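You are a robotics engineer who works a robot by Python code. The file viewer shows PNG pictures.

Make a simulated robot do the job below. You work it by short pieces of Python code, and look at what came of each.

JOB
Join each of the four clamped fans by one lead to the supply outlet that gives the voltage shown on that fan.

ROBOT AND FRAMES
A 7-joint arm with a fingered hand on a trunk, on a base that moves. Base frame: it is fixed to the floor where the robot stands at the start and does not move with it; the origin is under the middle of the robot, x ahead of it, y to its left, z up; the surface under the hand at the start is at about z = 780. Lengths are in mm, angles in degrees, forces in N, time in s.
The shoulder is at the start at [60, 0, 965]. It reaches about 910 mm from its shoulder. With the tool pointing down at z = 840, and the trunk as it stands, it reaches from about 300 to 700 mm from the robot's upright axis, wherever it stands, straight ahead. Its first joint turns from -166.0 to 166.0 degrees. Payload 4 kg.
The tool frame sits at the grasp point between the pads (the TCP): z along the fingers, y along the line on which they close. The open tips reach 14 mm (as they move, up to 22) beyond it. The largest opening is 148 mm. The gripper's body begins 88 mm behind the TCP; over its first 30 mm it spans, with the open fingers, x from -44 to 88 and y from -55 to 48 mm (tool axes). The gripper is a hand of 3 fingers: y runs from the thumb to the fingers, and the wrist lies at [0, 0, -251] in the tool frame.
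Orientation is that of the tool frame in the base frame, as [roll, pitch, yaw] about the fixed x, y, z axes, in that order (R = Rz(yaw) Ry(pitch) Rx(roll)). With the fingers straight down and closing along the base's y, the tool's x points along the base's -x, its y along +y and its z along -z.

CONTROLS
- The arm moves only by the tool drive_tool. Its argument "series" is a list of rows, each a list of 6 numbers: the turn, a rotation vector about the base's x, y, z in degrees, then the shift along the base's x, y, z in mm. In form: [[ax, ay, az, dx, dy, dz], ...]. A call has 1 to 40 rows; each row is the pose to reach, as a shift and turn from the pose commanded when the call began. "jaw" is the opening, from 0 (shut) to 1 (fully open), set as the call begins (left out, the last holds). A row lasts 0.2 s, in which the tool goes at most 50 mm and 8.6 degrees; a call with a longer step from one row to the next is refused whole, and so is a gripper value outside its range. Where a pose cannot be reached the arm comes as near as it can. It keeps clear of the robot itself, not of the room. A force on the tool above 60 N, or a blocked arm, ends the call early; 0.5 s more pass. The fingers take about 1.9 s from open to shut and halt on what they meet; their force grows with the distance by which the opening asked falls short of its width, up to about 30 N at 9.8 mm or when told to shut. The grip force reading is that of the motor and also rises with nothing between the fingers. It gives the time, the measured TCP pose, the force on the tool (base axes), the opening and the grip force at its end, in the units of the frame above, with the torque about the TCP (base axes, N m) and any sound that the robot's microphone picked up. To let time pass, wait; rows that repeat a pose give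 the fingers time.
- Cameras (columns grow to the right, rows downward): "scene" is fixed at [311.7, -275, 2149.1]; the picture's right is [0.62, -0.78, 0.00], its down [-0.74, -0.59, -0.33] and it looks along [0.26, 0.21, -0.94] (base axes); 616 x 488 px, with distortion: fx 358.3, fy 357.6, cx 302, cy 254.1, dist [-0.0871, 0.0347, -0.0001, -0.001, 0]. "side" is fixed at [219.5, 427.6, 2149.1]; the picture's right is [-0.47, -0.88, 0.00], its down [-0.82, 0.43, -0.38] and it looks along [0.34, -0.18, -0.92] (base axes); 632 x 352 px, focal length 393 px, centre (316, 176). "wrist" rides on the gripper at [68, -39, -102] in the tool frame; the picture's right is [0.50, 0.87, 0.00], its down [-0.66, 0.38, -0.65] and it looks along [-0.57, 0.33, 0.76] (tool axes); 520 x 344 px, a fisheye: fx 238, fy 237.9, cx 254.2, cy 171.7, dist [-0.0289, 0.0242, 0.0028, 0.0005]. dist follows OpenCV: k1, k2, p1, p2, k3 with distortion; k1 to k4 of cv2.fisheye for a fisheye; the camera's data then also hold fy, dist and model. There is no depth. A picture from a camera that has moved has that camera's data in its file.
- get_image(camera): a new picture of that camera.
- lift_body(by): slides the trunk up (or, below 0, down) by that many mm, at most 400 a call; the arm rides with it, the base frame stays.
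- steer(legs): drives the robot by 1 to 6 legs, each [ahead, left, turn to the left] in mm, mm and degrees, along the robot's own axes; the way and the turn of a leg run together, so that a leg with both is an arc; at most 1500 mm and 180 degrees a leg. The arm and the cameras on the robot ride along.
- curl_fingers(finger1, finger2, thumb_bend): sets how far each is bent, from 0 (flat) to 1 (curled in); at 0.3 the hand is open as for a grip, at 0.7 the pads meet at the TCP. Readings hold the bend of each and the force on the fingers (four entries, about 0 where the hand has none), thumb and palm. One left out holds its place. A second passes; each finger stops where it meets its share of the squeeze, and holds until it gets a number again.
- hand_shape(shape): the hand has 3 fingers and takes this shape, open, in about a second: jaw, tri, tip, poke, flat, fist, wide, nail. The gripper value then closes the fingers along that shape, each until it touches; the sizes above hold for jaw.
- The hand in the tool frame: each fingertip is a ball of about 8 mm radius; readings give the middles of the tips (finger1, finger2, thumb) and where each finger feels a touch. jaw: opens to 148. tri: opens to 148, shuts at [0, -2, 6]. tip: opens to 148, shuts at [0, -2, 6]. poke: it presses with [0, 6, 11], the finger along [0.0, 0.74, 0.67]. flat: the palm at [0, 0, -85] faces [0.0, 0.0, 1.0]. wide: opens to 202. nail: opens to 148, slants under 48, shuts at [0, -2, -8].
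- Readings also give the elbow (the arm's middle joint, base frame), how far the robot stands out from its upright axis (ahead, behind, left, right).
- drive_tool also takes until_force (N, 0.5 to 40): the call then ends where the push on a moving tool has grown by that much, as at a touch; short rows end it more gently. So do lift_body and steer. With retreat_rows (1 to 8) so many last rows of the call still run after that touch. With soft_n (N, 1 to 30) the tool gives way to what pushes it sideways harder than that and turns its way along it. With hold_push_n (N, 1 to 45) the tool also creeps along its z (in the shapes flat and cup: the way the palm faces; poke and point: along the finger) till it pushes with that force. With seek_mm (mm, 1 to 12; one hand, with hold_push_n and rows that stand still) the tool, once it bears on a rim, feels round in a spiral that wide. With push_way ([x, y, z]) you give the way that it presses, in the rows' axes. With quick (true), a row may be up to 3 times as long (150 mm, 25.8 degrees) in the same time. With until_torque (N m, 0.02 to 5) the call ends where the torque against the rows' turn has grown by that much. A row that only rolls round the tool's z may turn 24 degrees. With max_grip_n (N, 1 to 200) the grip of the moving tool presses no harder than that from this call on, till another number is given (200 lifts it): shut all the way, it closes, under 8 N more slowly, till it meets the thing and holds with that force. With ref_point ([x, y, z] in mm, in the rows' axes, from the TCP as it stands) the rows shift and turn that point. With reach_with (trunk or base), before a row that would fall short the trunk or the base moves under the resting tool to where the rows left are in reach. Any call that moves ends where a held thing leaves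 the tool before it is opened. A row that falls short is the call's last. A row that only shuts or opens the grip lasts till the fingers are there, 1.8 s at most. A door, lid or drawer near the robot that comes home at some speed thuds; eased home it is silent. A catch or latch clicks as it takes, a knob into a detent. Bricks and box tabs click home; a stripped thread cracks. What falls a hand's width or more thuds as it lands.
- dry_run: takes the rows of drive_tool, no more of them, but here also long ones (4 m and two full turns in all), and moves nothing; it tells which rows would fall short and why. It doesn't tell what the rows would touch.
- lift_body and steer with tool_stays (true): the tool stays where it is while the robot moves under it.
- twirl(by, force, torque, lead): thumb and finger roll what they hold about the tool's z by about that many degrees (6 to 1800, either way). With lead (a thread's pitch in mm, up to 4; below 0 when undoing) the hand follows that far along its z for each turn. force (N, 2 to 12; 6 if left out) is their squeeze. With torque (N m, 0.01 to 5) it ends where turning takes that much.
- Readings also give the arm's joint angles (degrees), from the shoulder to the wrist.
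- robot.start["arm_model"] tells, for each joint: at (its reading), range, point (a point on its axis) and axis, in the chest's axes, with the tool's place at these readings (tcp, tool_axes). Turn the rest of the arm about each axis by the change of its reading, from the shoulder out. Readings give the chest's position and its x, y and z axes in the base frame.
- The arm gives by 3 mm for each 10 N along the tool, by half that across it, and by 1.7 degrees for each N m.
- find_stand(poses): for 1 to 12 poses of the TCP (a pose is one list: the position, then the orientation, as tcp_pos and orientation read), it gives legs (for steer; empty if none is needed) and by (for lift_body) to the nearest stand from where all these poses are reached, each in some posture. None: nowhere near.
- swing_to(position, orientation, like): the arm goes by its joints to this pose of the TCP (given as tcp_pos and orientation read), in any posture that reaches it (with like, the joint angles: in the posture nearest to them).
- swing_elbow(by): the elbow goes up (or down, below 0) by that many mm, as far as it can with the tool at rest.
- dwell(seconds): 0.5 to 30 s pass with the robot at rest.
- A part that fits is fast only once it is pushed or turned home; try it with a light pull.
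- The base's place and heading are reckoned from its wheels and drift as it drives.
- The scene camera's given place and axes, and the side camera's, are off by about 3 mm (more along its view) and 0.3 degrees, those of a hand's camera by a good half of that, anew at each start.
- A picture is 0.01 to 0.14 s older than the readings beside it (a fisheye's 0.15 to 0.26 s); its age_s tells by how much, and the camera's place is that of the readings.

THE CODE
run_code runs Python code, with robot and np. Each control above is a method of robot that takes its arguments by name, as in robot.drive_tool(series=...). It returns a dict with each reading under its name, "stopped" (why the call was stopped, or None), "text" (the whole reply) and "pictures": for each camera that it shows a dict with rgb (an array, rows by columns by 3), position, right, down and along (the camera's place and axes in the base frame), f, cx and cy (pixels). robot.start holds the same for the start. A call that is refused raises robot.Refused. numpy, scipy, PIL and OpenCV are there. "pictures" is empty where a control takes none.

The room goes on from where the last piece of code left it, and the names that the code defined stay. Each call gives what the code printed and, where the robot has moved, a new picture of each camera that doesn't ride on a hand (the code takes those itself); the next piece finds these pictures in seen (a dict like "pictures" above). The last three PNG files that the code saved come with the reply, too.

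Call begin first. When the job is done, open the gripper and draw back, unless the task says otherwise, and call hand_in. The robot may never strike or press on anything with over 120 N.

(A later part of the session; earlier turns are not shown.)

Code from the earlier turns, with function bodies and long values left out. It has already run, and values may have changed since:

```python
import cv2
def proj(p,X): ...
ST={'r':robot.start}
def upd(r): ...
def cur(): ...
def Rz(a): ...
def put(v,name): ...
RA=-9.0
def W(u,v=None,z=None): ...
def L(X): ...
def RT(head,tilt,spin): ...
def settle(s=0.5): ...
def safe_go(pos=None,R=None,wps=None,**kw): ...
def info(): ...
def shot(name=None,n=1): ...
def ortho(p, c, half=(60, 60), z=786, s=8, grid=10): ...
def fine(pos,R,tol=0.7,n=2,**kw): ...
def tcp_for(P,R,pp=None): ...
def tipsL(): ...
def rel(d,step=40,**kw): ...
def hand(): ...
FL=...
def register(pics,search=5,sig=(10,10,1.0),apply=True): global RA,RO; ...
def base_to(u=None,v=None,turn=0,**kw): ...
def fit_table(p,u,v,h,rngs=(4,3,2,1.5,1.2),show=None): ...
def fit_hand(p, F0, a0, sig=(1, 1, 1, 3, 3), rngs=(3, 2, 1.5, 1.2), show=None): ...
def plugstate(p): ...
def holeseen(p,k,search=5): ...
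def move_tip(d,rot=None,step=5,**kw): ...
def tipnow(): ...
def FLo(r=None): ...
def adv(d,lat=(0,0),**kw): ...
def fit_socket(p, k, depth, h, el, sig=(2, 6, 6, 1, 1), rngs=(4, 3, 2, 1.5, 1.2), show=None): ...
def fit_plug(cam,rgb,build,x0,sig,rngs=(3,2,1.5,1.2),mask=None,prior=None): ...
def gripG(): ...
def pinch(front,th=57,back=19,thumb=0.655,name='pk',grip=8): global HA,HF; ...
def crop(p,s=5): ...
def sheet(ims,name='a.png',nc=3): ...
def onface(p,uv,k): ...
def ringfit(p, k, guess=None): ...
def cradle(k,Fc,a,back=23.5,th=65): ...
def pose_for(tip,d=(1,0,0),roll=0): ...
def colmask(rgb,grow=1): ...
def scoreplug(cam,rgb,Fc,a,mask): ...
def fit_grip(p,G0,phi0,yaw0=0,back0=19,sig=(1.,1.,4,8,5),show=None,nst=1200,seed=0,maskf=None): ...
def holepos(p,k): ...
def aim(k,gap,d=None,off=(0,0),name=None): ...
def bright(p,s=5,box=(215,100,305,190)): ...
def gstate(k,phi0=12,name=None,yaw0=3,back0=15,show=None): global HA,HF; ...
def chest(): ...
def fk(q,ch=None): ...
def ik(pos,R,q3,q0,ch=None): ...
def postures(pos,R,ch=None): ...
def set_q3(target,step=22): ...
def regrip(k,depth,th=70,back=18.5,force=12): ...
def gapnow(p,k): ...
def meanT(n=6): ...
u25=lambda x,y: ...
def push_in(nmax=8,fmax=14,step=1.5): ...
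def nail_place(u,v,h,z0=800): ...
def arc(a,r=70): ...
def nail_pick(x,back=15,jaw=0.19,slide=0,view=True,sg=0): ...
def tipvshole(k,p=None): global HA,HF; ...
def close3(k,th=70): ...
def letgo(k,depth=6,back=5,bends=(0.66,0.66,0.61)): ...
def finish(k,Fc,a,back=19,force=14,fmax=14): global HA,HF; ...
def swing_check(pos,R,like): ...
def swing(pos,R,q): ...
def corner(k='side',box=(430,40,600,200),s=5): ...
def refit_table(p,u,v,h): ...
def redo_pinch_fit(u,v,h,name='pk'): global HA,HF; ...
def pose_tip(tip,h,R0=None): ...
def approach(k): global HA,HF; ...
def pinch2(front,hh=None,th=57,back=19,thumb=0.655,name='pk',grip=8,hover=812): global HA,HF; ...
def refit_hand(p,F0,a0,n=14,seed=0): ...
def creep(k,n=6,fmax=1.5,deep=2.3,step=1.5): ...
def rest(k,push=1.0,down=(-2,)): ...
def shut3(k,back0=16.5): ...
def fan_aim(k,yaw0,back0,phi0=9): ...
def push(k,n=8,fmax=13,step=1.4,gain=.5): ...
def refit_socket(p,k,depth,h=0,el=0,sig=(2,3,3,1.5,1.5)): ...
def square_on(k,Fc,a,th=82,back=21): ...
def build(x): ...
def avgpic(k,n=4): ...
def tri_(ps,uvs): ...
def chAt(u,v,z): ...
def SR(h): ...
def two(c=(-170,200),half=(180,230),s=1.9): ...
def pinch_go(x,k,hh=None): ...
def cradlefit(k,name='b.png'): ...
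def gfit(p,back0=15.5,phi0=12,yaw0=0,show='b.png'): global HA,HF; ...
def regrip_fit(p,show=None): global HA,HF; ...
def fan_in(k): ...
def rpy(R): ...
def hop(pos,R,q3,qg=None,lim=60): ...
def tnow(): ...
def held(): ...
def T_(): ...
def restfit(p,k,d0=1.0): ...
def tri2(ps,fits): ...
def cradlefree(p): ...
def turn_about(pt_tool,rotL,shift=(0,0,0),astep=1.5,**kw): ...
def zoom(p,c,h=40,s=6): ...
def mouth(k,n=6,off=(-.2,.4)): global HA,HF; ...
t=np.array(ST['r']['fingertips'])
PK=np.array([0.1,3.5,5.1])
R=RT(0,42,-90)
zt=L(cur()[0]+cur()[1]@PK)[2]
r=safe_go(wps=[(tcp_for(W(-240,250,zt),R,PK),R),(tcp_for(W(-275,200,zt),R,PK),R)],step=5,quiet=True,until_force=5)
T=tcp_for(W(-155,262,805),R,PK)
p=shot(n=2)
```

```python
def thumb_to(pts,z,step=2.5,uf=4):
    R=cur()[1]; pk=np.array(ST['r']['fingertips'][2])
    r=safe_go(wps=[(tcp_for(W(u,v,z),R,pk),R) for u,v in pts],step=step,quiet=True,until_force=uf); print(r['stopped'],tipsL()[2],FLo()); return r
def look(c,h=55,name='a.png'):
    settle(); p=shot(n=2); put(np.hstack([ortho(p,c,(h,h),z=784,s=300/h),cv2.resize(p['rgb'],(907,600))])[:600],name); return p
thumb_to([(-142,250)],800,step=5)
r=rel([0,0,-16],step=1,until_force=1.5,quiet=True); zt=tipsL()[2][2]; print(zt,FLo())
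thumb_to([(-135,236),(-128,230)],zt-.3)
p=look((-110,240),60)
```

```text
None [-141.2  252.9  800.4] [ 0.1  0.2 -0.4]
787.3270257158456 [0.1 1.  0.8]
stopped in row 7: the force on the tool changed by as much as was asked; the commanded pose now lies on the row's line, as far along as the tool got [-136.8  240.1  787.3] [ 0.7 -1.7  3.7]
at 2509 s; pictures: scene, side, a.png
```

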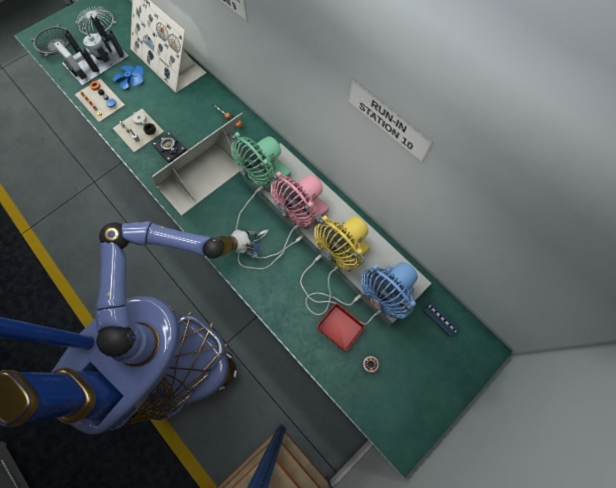

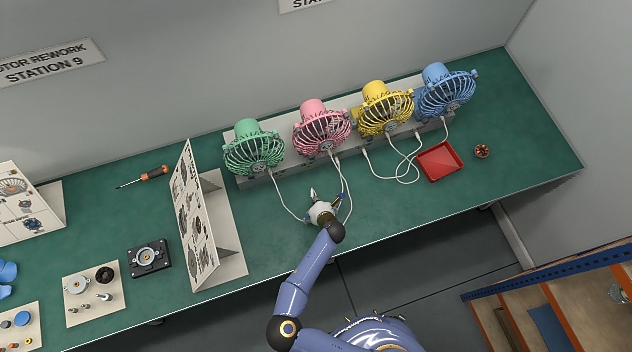

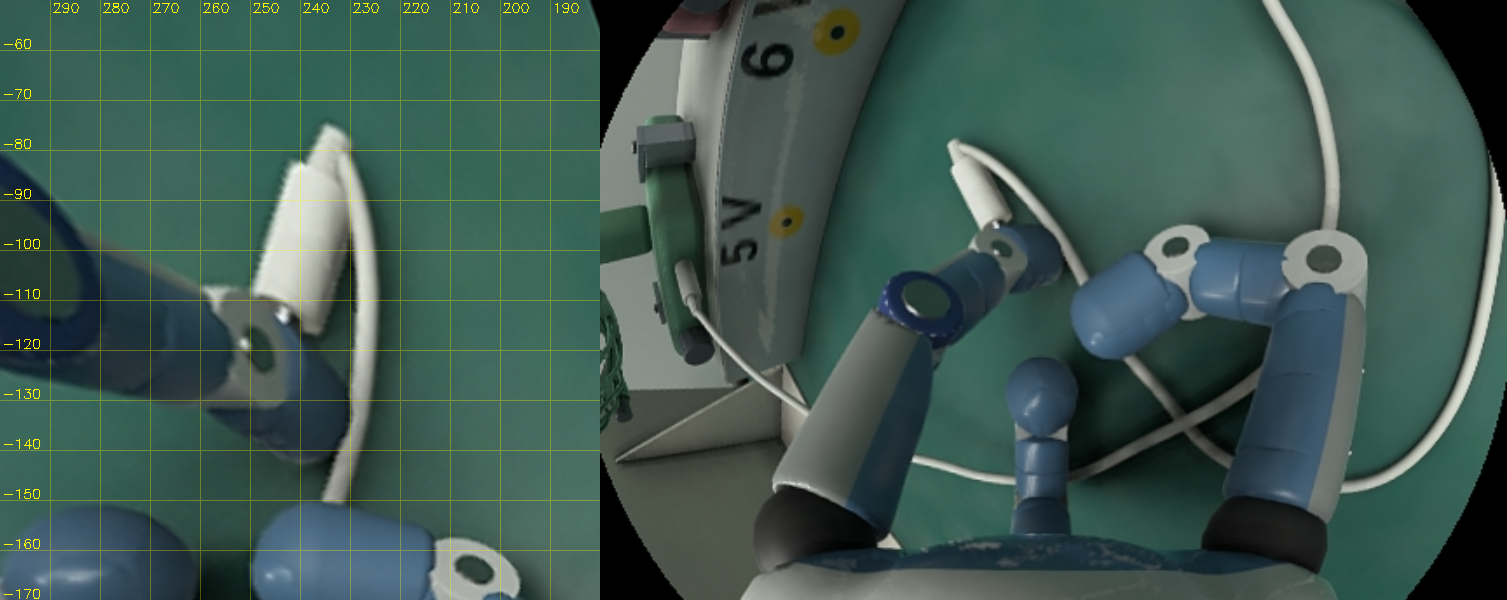

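```python
thumb_to([(-134,230),(-128,227),(-119,227)],zt+1.0)
p=look((-110,240),60)
```

```text
None [-120.2  227.6  787.8] [-0.4  1.4  0.6]
at 2512 s; pictures: scene, side, a.png
```

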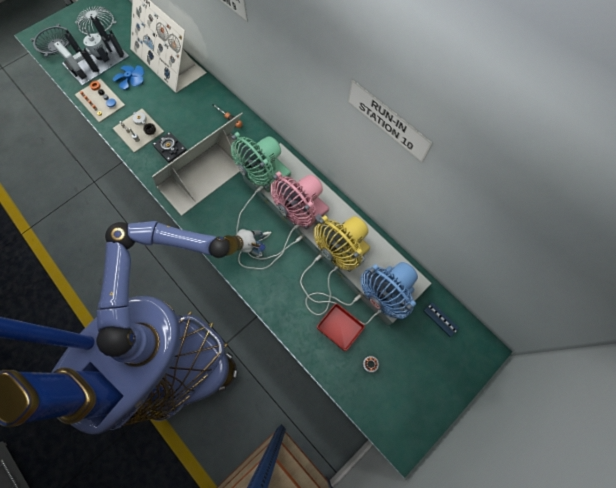

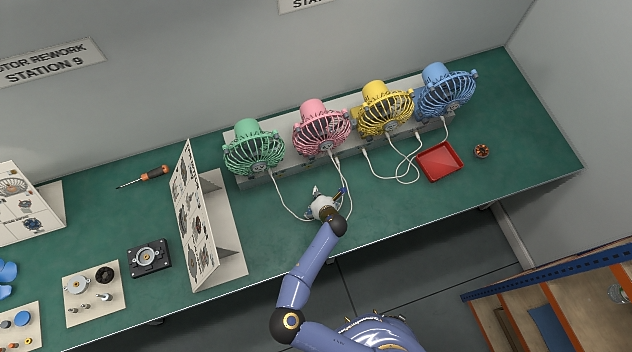

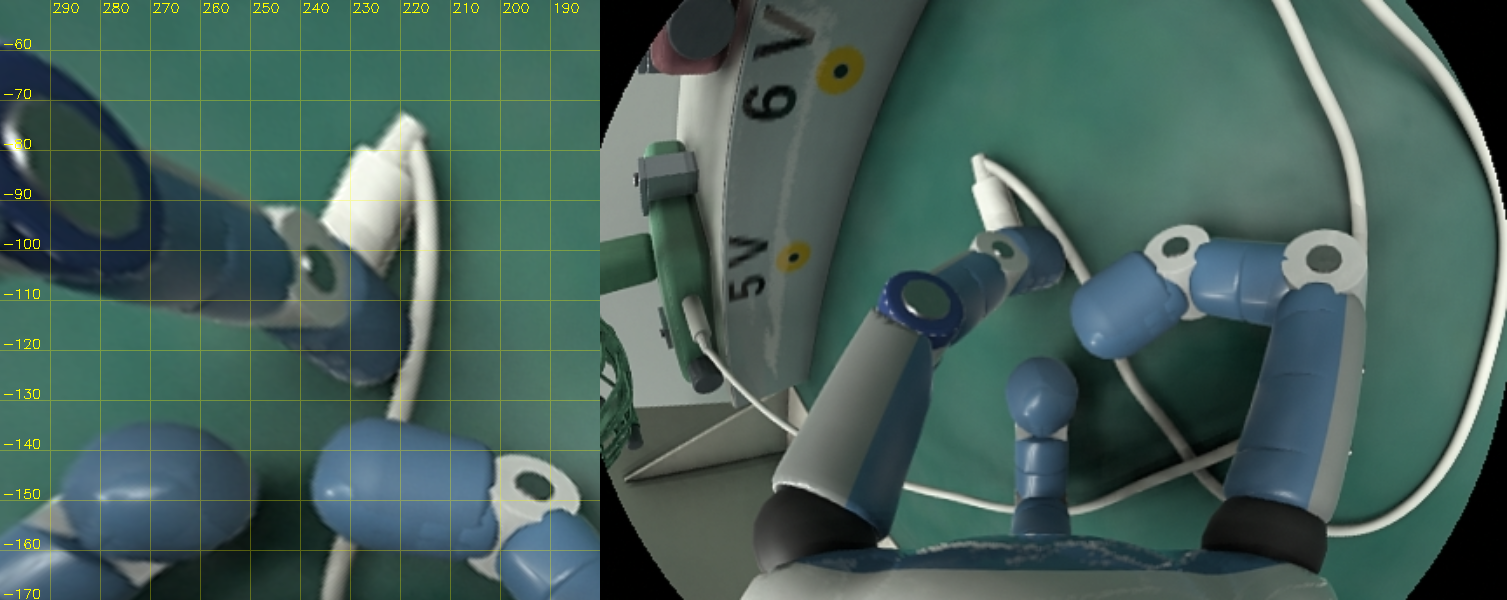

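```python
J=np.array([-74,220.]); arc=lambda h,r=28:tuple(J+r*np.array([np.cos(np.radians(h)),np.sin(np.radians(h))]))
thumb_to([(-110,224),(-103,227),arc(150),arc(130),arc(110)],zt+1.2)
p=look((-80,240),60)
```

```text
None [-82.8 246.4 787.7] [ 0.6 -0.1  0.4]
at 2517 s; pictures: scene, side, a.png
```

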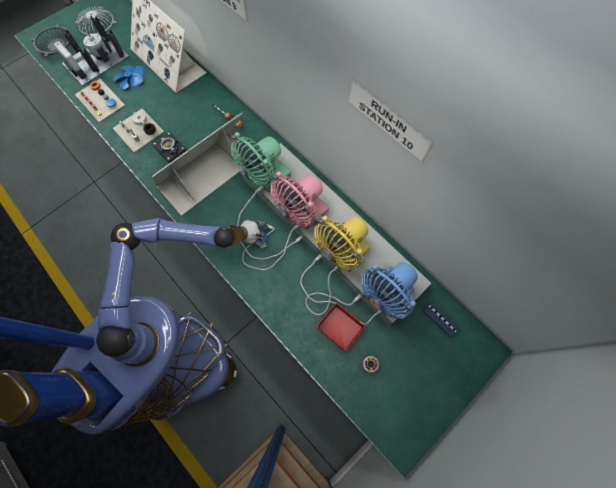

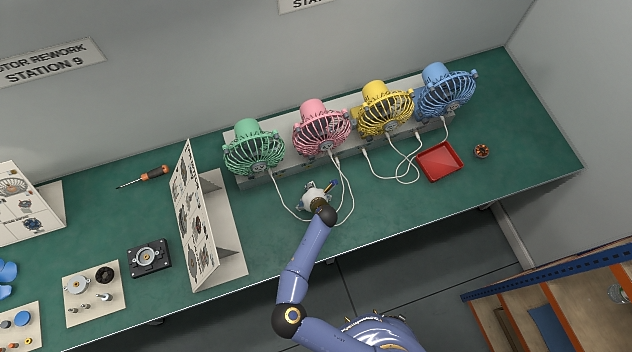

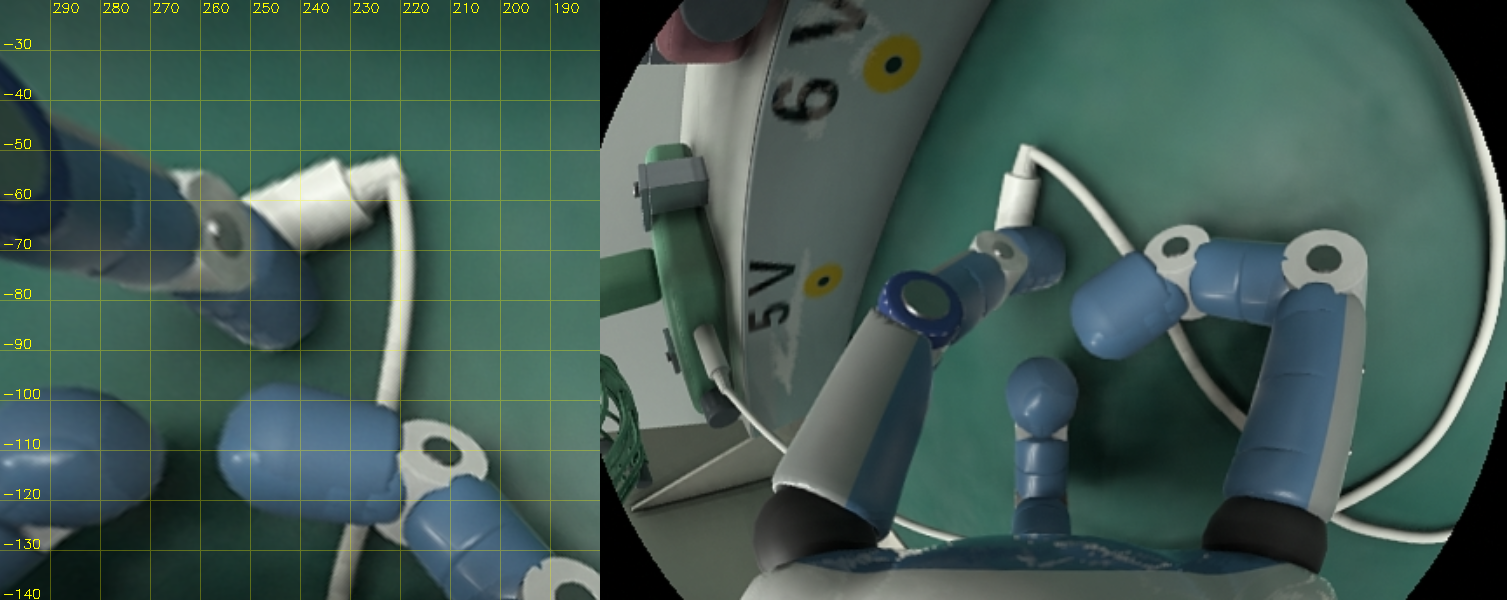

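```python
thumb_to([(-83,258),(-70,260),(-56,260),(-48,257)],zt+1.4)
thumb_to([(-62,275)],zt+3,step=4)
p=look((-60,240),60)
```

```text
None [-50.1 256.3 788.9] [ 0.6 -0.3  0. ]
None [-61.1 275.1 788.7] [ 1.2 -0.2  0.6]
at 2524 s; pictures: scene, side, a.png
```

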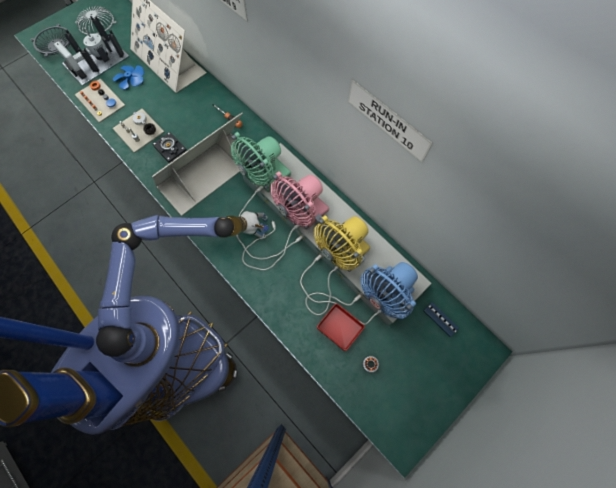

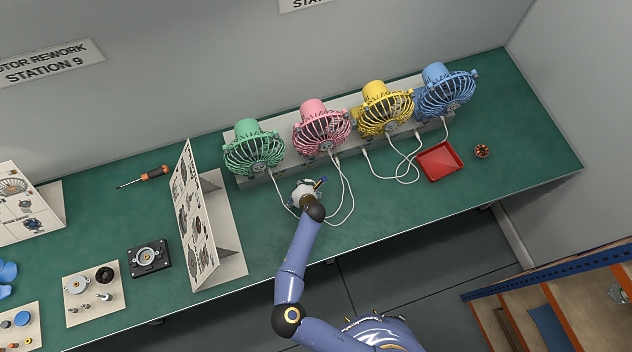

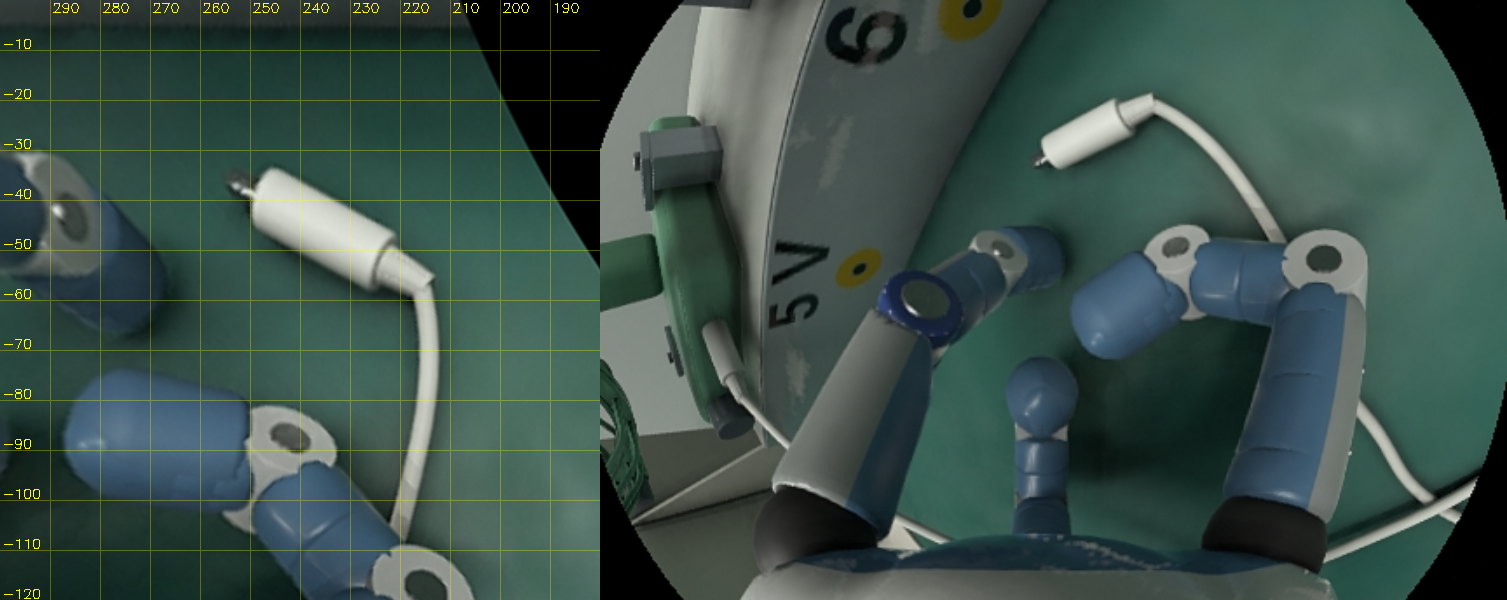

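```python
rel([-10,0,22],step=6,quiet=True)
thumb_to([(-66,199)],808,step=10); r=rel([0,0,-25],step=1.5,until_force=1.5,quiet=True); zt=tipsL()[2][2]; print(zt)
thumb_to([(-68,215),(-76,240)],zt+1.2)
p=look((-60,245),60)
```

```text
None [-65.1 198.8 807.4] [ 1.5  0.1 -0.3]
787.3210503936388
None [-74.6 239.4 787.7] [-0.2  1.2 -0.4]
at 2537 s; pictures: scene, side, a.png
```

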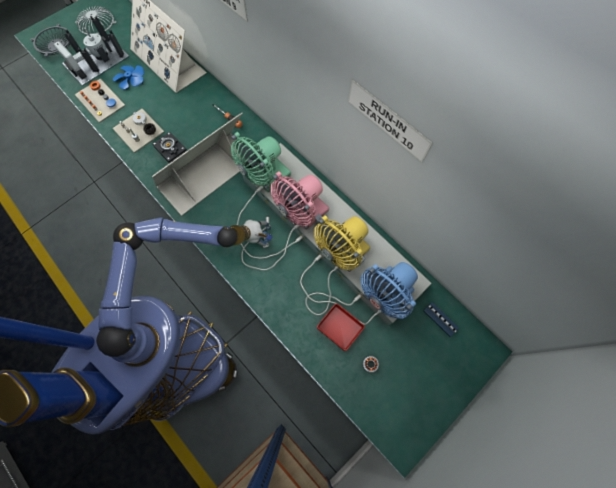

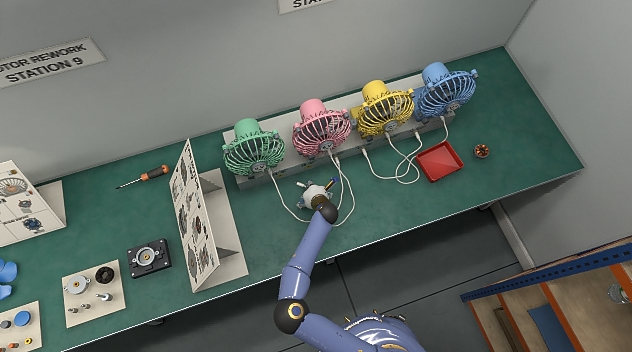

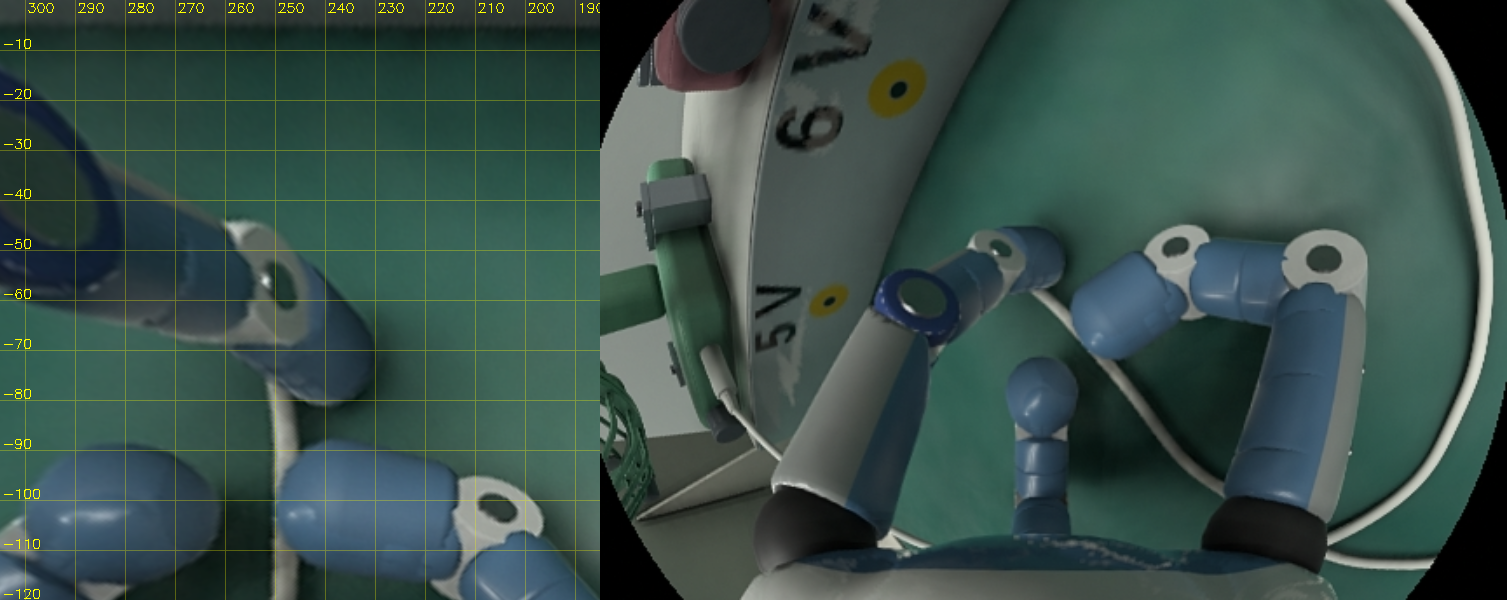

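```python
rel([-3,-5,3],step=3,quiet=True); rel([-45,15,25],step=8,quiet=True)
p=look((-60,255),60)
```

```text
at 2540 s; pictures: scene, side, a.png
```

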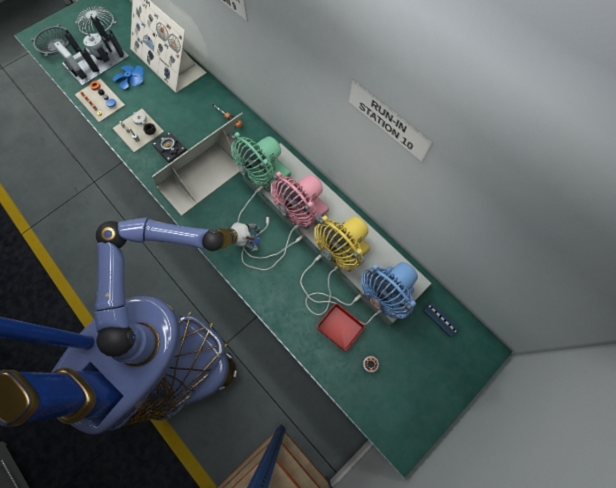

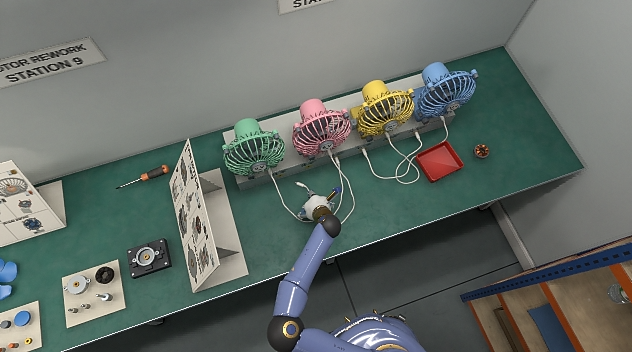

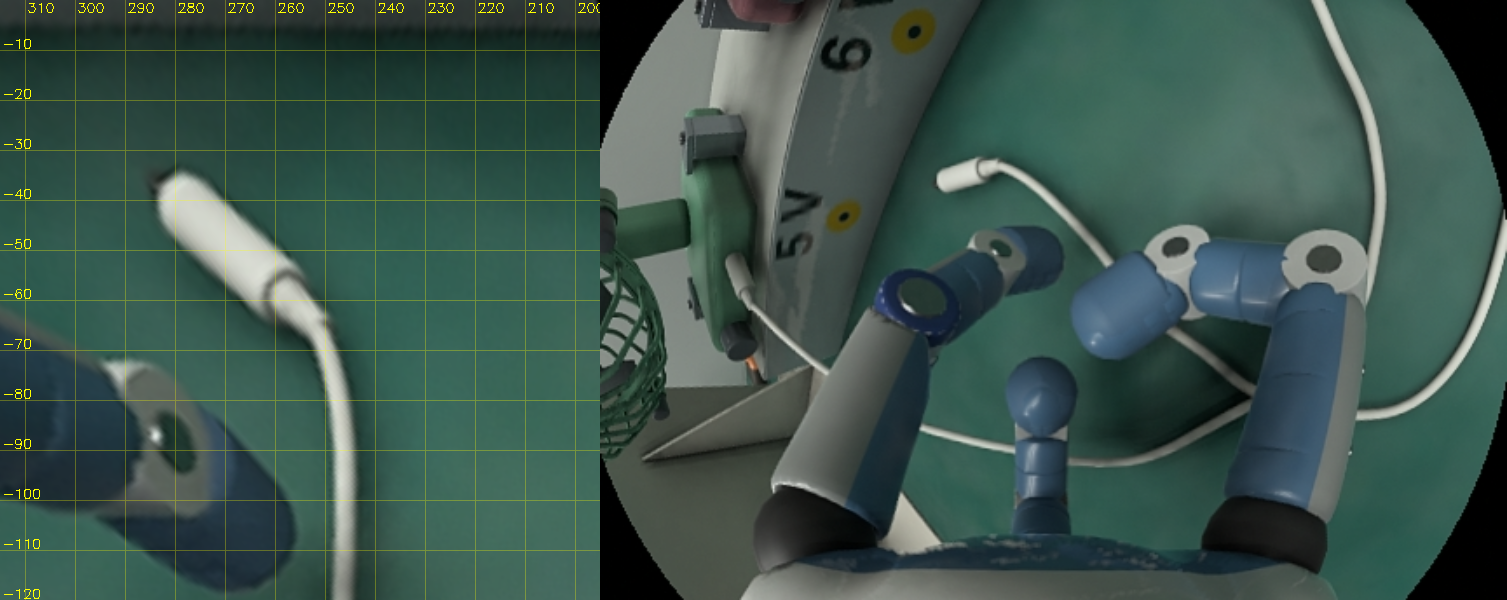

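```python
thumb_to([(-70,285),(-50,296)],806,step=8); r=rel([0,0,-22],step=1.5,until_force=1.5,quiet=True); zt=tipsL()[2][2]; print(zt)
thumb_to([(-43,287),(-38,275),(-36,262)],zt+1.8)
rel([-3,6,3],step=3,quiet=True); rel([-10,0,20],step=8,quiet=True); rel([-55,-20,0],step=10,quiet=True)
p=look((-60,255),60)
```

```text
None [-52.2 297.4 806.9] [ 0.9 -0.5 -0.5]
787.5359032559246
None [-36.3 262.8 789.3] [-0.6  0.1 -0.5]
at 2556 s; pictures: scene, side, a.png
```

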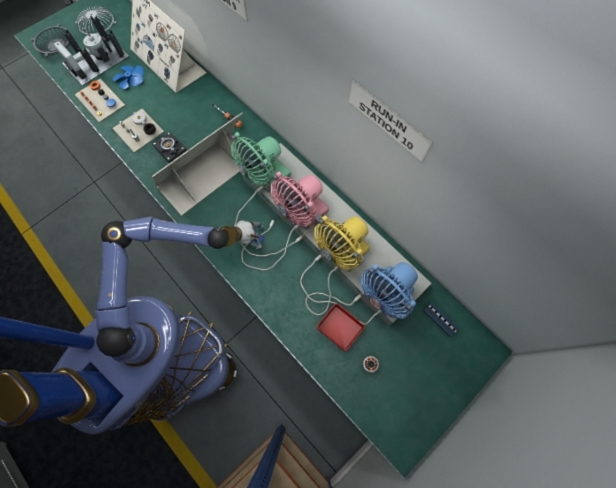

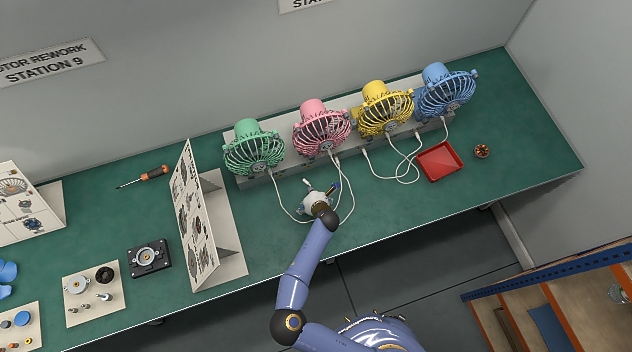

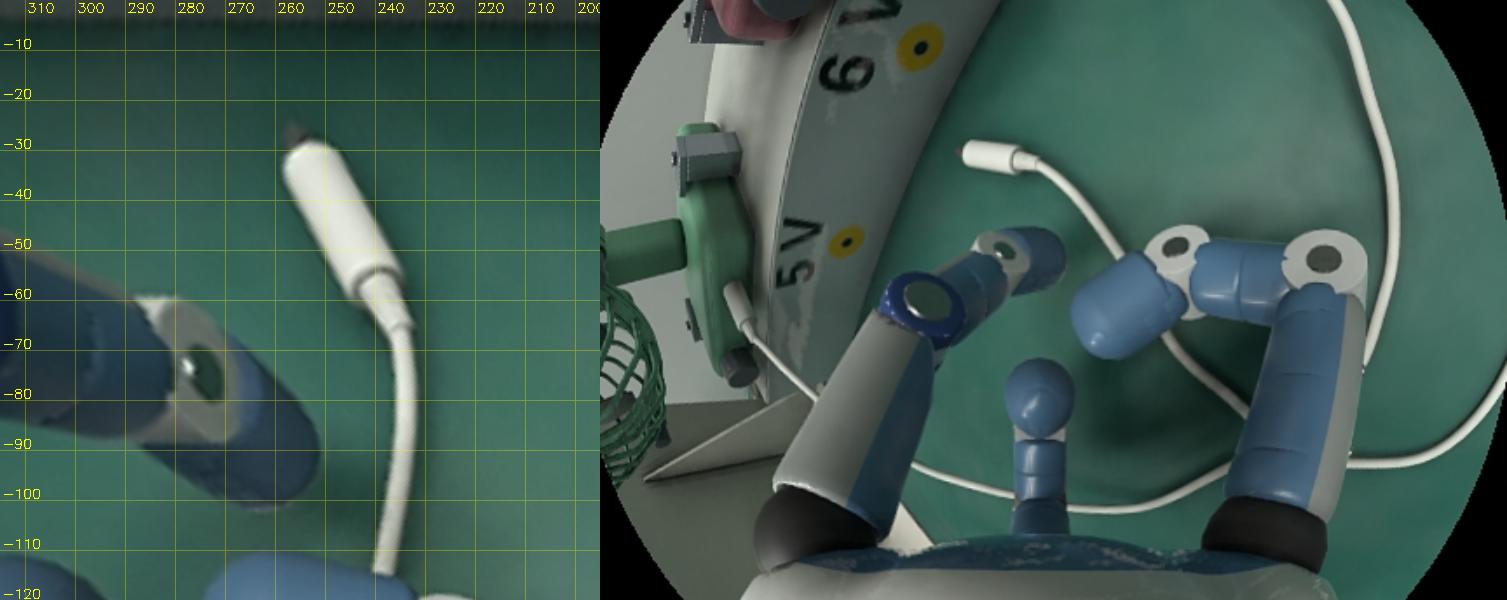

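```python
XB,inf=refit_table(p,-33,253,27)
safe_go(W(-150,225,900),RT(0,55,-90),step=15,astep=4,quiet=True)
upd(robot.hand_shape(shape='jaw')); upd(robot.curl_fingers(finger1=0.625,finger2=0.625,thumb_bend=0.655))
base_to(-800,275,until_force=15); info()
safe_go(wps=[(W(-100,300,860),RT(0,58,-90)),(W(-60,312,835),RT(0,60,-90))],step=15,astep=4,quiet=True,until_force=4); settle(); info()
p=shot(n=2); register([p],search=14,sig=(15,15,.3)); put(cv2.resize(p['rgb'],(907,600)),'a.png')
```

```text
refit [-36.6 250.7  28.2] 69 0.2
t 2562.6 pos [633.4, 282.1, 900.4] ori [-125.0, 0.1, -98.3] F [0.9, 0.1, 0.0] w 19.8 gf 0.0 stop: None
base L [-798.1  278.7    0. ] -0.4
L tcp [-148.5  308.5  900.4] elbow [-563.2  543.2 1113.7] wrist [-354.1  307.4 1044.4] q [-54.6, 67.6, -86.0, 121.0, -50.8, -53.6, -82.0] base [-13.4, 349.0, -0.4]
L tcp [-59.9 310.3 835.6] elbow [-505.6  525.9 1044.5] wrist [-277.5  309.2  960.7] q [-44.0, 79.2, -76.3, 104.5, -33.6, -48.0, -84.3] base [-13.4, 348.9, -0.4]
Traceback (most recent call last):
  File "code378", line 6, in <module>
    p=shot(n=2); register([p],search=14,sig=(15,15,.3)); put(cv2.resize(p['rgb'],(907,600)),'a.png')
                 ~~~~~~~~^^^^^^^^^^^^^^^^^^^^^^^^^^^^^^
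  File "code40", line 18, in register
    s=least_squares(f,np.zeros(3),loss='soft_l1',f_scale=.5)
  File "code40", line 17, in <lambda>
    f=lambda x:np.r_[np.concatenate([proj(p,X(x,k))-uv for p,k,uv in ob]),x/np.array(sig)*.4]
                     ~~~~~~~~~~~~~~^^^^^^^^^^^^^^^^^^^^^^^^^^^^^^^^^^^^^^
ValueError: need at least one array to concatenate
at 2568 s; pictures: scene, side
```

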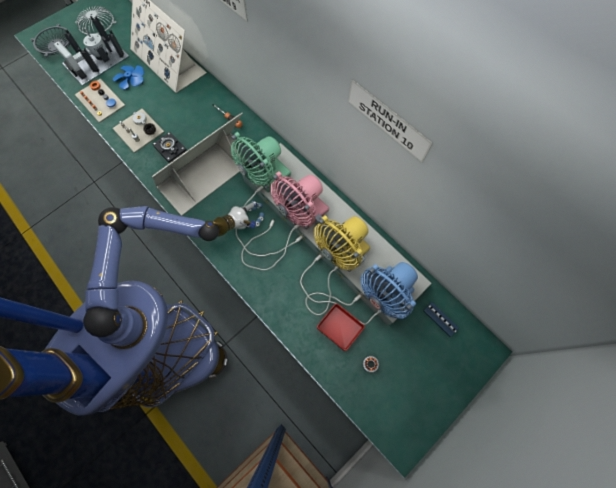

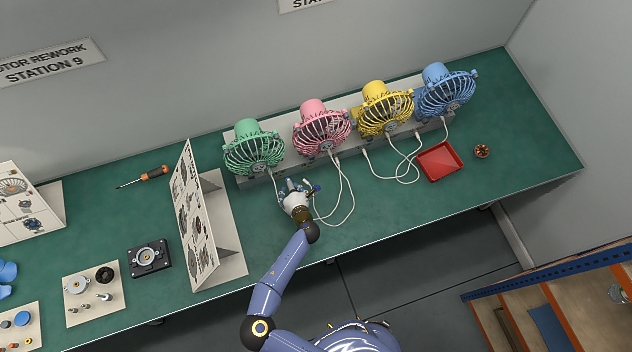

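```python
put(cv2.resize(p['rgb'],(1040,688)),'a.png'); print({k_:np.ravel(proj(p,W(FL[k_]))).round() for k_ in ('o5','o6','jG')}); hand()
```

```text
{'o5': array([232., 122.]), 'o6': array([313.,   1.]), 'jG': array([144., 133.])}
tips [[20.3, 10.3, 5.9], [-20.2, 11.2, 5.7], [-0.1, -17.0, 6.1]] bend [0.62, 0.62, 0.65] ff [0.0, 0.0, 0.1, 0.0, 0.1, 0.0] gf 0.2 F [0.5, -0.3, -0.8] touch None
at 2568 s; pictures: a.png
```

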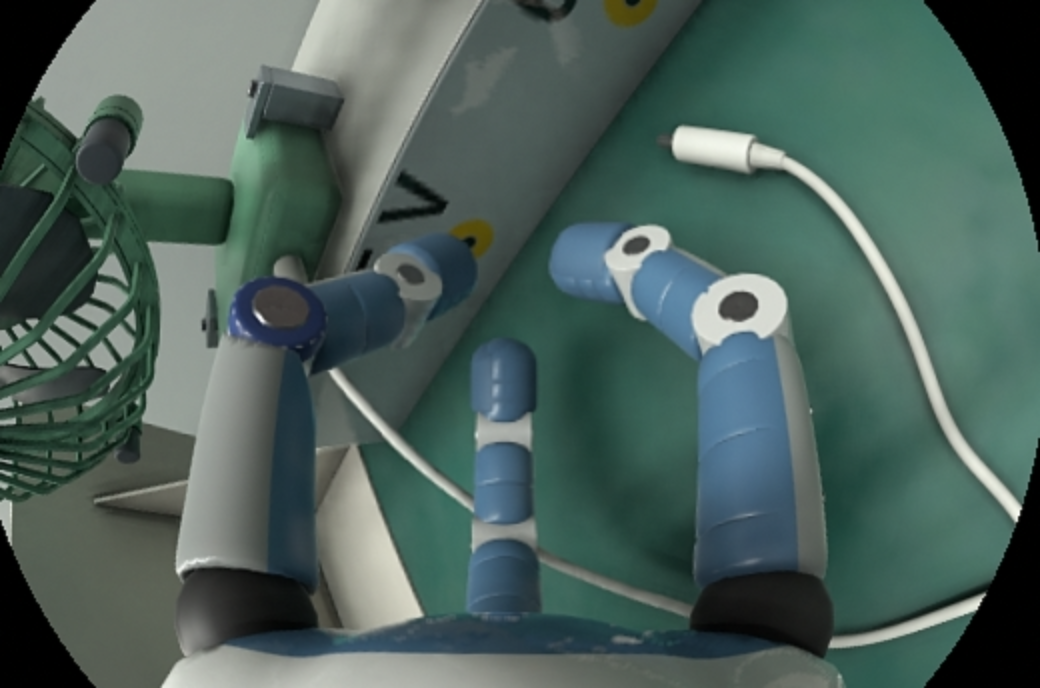

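```python
safe_go(W(-105,290,850),RT(0,58,-90),step=15,astep=4,quiet=True,until_force=4); settle(); p=shot(n=2); register([p],search=14,sig=(15,15,.3))
safe_go(W(-150,200,930),RT(0,55,-90),step=20,astep=4,quiet=True); settle(); p1=shot(n=2); register([p1],search=8,sig=(10,10,.3),apply=False)
put(two((-150,270),(170,220),2.0),'a.png'); put(np.hstack([cv2.resize(q_['rgb'],(780,516)) for q_ in (p,p1)]),'b.png')
```

```text
reg ['o5'] [0.42, -0.06, -0.0] res med/max 0.0 0.0
reg ['o6'] [-1.46, -1.12, 0.0] res med/max 0.0 0.01
at 2573 s; pictures: scene, side, a.png, b.png
```

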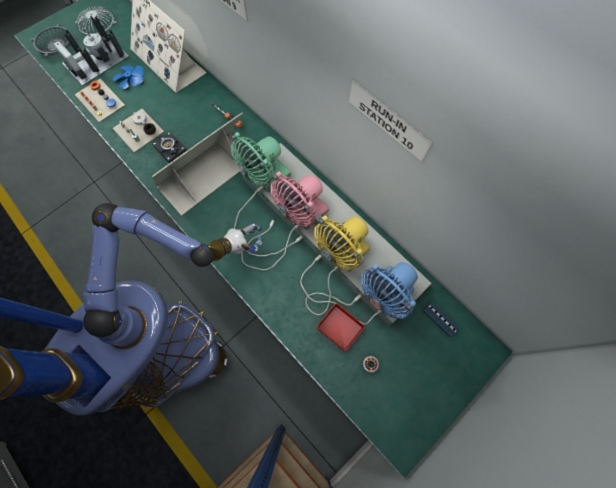

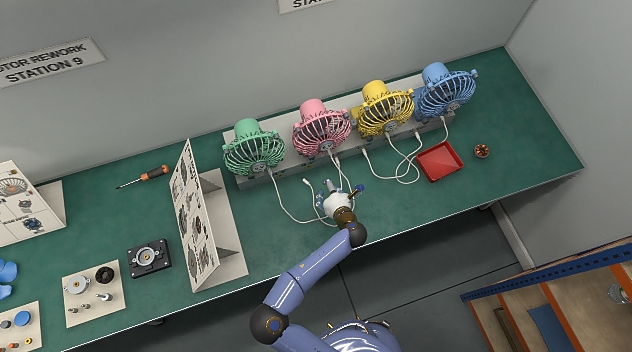

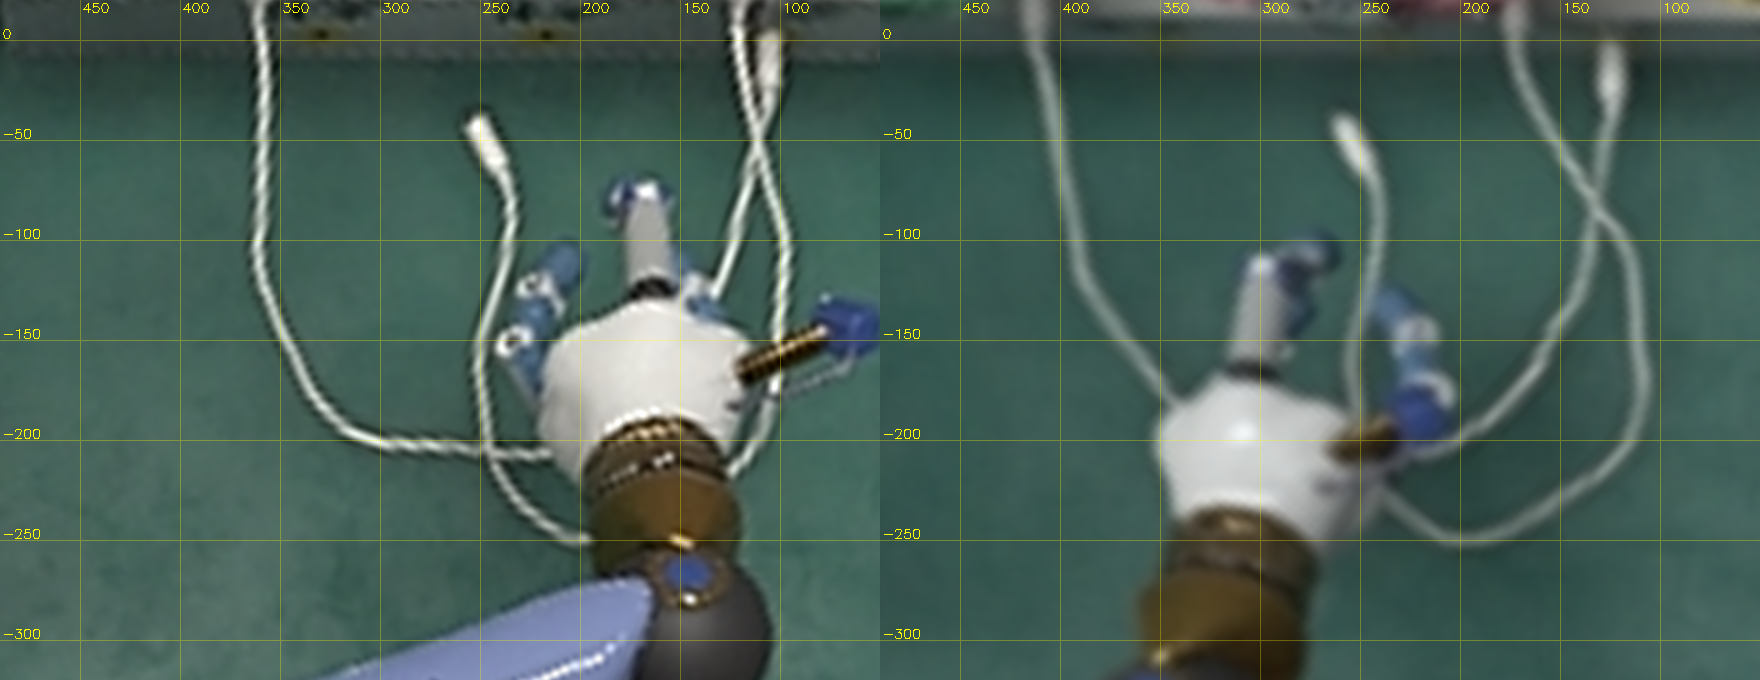

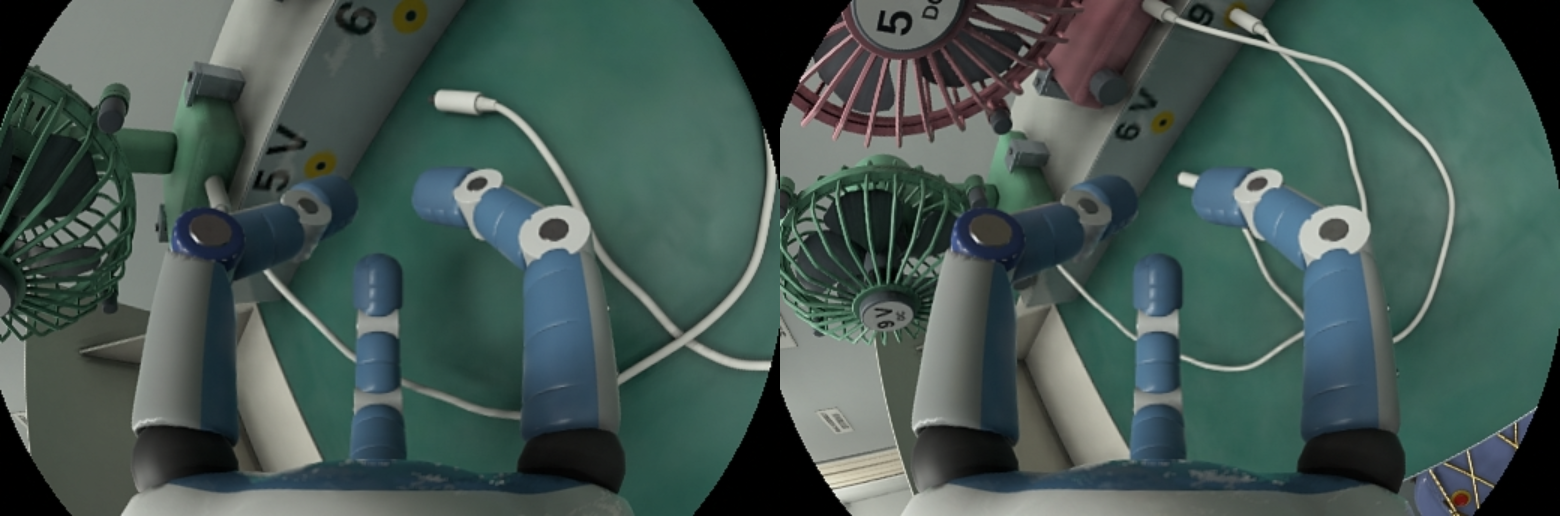

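```python
R=RT(0,50,-90); upd(robot.curl_fingers(finger1=0.69,finger2=0.69,thumb_bend=0.60))
m=np.array(ST['r']['fingertips'])[:2].mean(0)
safe_go(wps=[(tcp_for(W(-145,300,850),R,m),R),(tcp_for(W(-145,312,800),R,m),R)],step=15,astep=4,quiet=True)
r=rel([0,0,-18],step=1.5,until_force=1.5,quiet=True); z=tipsL()[:2,2].mean(); print(z,FLo())
r=safe_go(wps=[(tcp_for(W(-142,350,z+1),R,m),R),(tcp_for(W(-135,395,z+1),R,m),R)],step=4,quiet=True,until_force=4); print(r['stopped'],FLo(),tipsL()[:2].ravel())
rel([0,-15,3],step=5,quiet=True); rel([0,-40,15],step=10,quiet=True); safe_go(W(-150,200,930),RT(0,55,-90),step=20,astep=4,quiet=True); settle()
put(two((-150,270),(170,220),2.0),'a.png')
```

```text
788.7468915953627 [ 1.  -0.7  1.5]
None [ 0.4 -1.4  0.5] [-134.4  385.2  789.6 -134.8  401.6  790.6]
at 2591 s; pictures: scene, side, a.png
```

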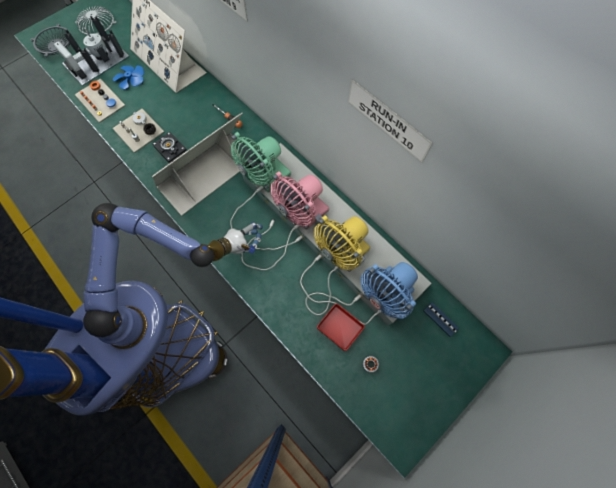

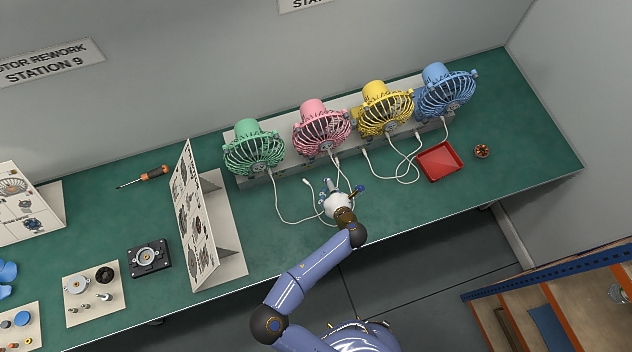

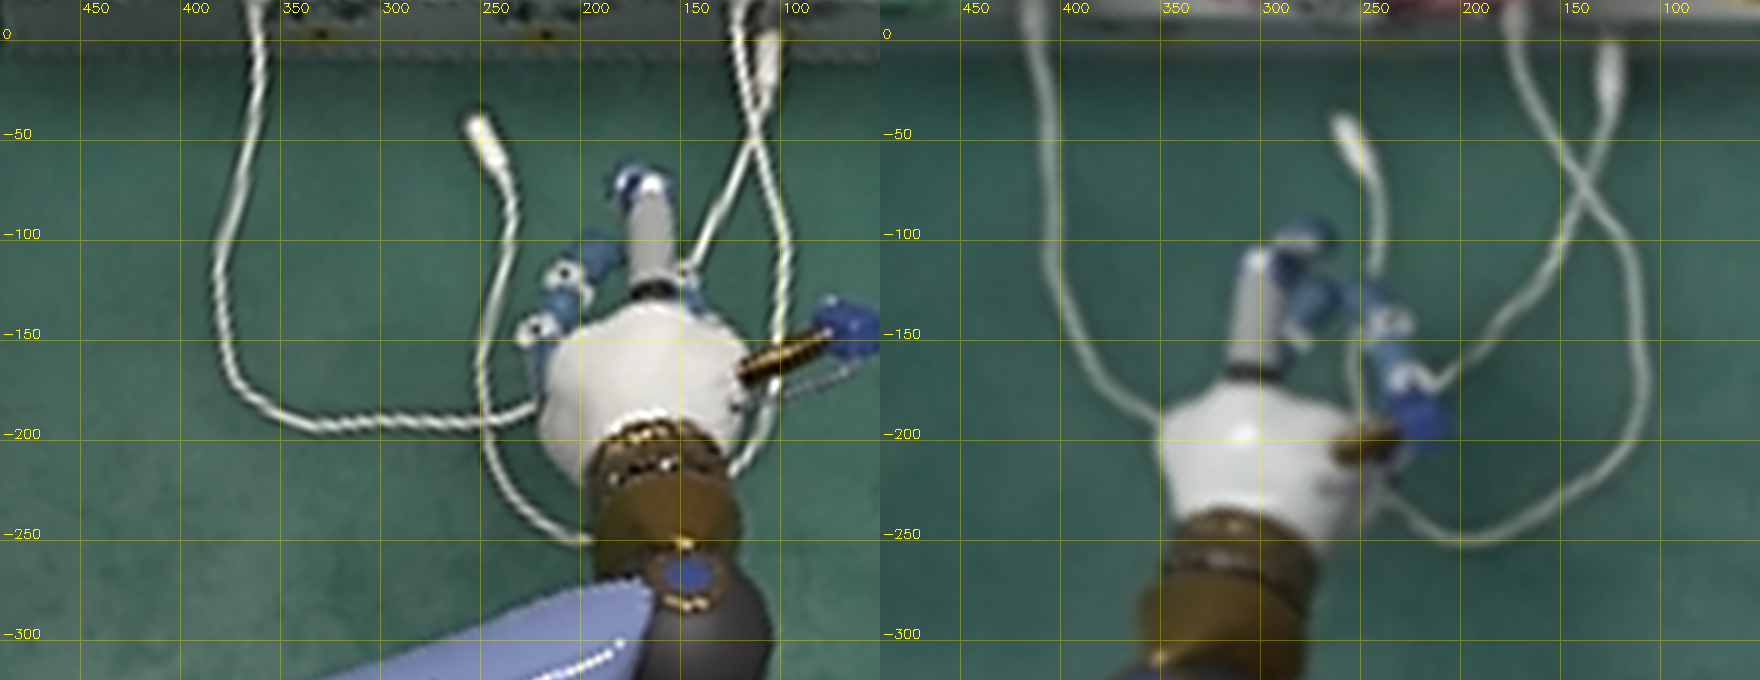

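```python
k='o5'
upd(robot.curl_fingers(finger1=0.66,finger2=0.66,thumb_bend=0.655))
safe_go(wps=[(W(-100,280,860),RT(0,58,-90)),(W(-52,300,822),RT(0,62,-90))],step=15,astep=4,quiet=True,until_force=4); settle(); pa=shot(n=2)
r=safe_go(W(-44,331,815),RT(0,62,-90),step=6,astep=4,quiet=True,until_force=3); print(r['stopped']); settle(); pb=shot(n=2); info(); hand()
r=safe_go(W(-58,338,824),RT(0,62,-90),step=6,astep=4,quiet=True,until_force=3); settle(); pc=shot(n=2)
for q_ in (pa,pb,pc):
    try: register([q_],search=8,sig=(10,10,.2),apply=False)
    except Exception as e: print('none')
    print(ringfit(q_,k))
put(np.hstack([cv2.resize(q_['rgb'],(650,430)) for q_ in (pa,pb,pc)]),'a.png')
```

```text
None
L tcp [-44.2 333.  813.6] elbow [-509.1  531.4 1021.8] wrist [-265.6  333.4  931.8] q [-44.3, 83.8, -74.4, 99.8, -27.4, -43.7, -84.5] base [-13.4, 348.9, -0.4]
tips [[12.6, 8.4, 5.7], [-12.4, 8.8, 6.1], [-0.4, -17.3, 5.7]] bend [0.66, 0.66, 0.65] ff [0.0, 0.0, 0.1, 0.0, 0.1, 0.0] gf 0.1 F [-1.1, -0.3, 0.4] touch None
none
(None, 0, 0)
reg ['o5'] [-2.48, -1.16, 0.0] res med/max 0.0 0.0
(array([  0. , 331.9, 807. ]), np.float64(11.439734838543776), 42)
reg ['o5'] [-0.61, -1.25, 0.0] res med/max 0.0 0.0
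(array([  0. , 330.7, 808.3]), np.float64(11.281290845502442), 60)
at 2604 s; pictures: scene, side, a.png
```

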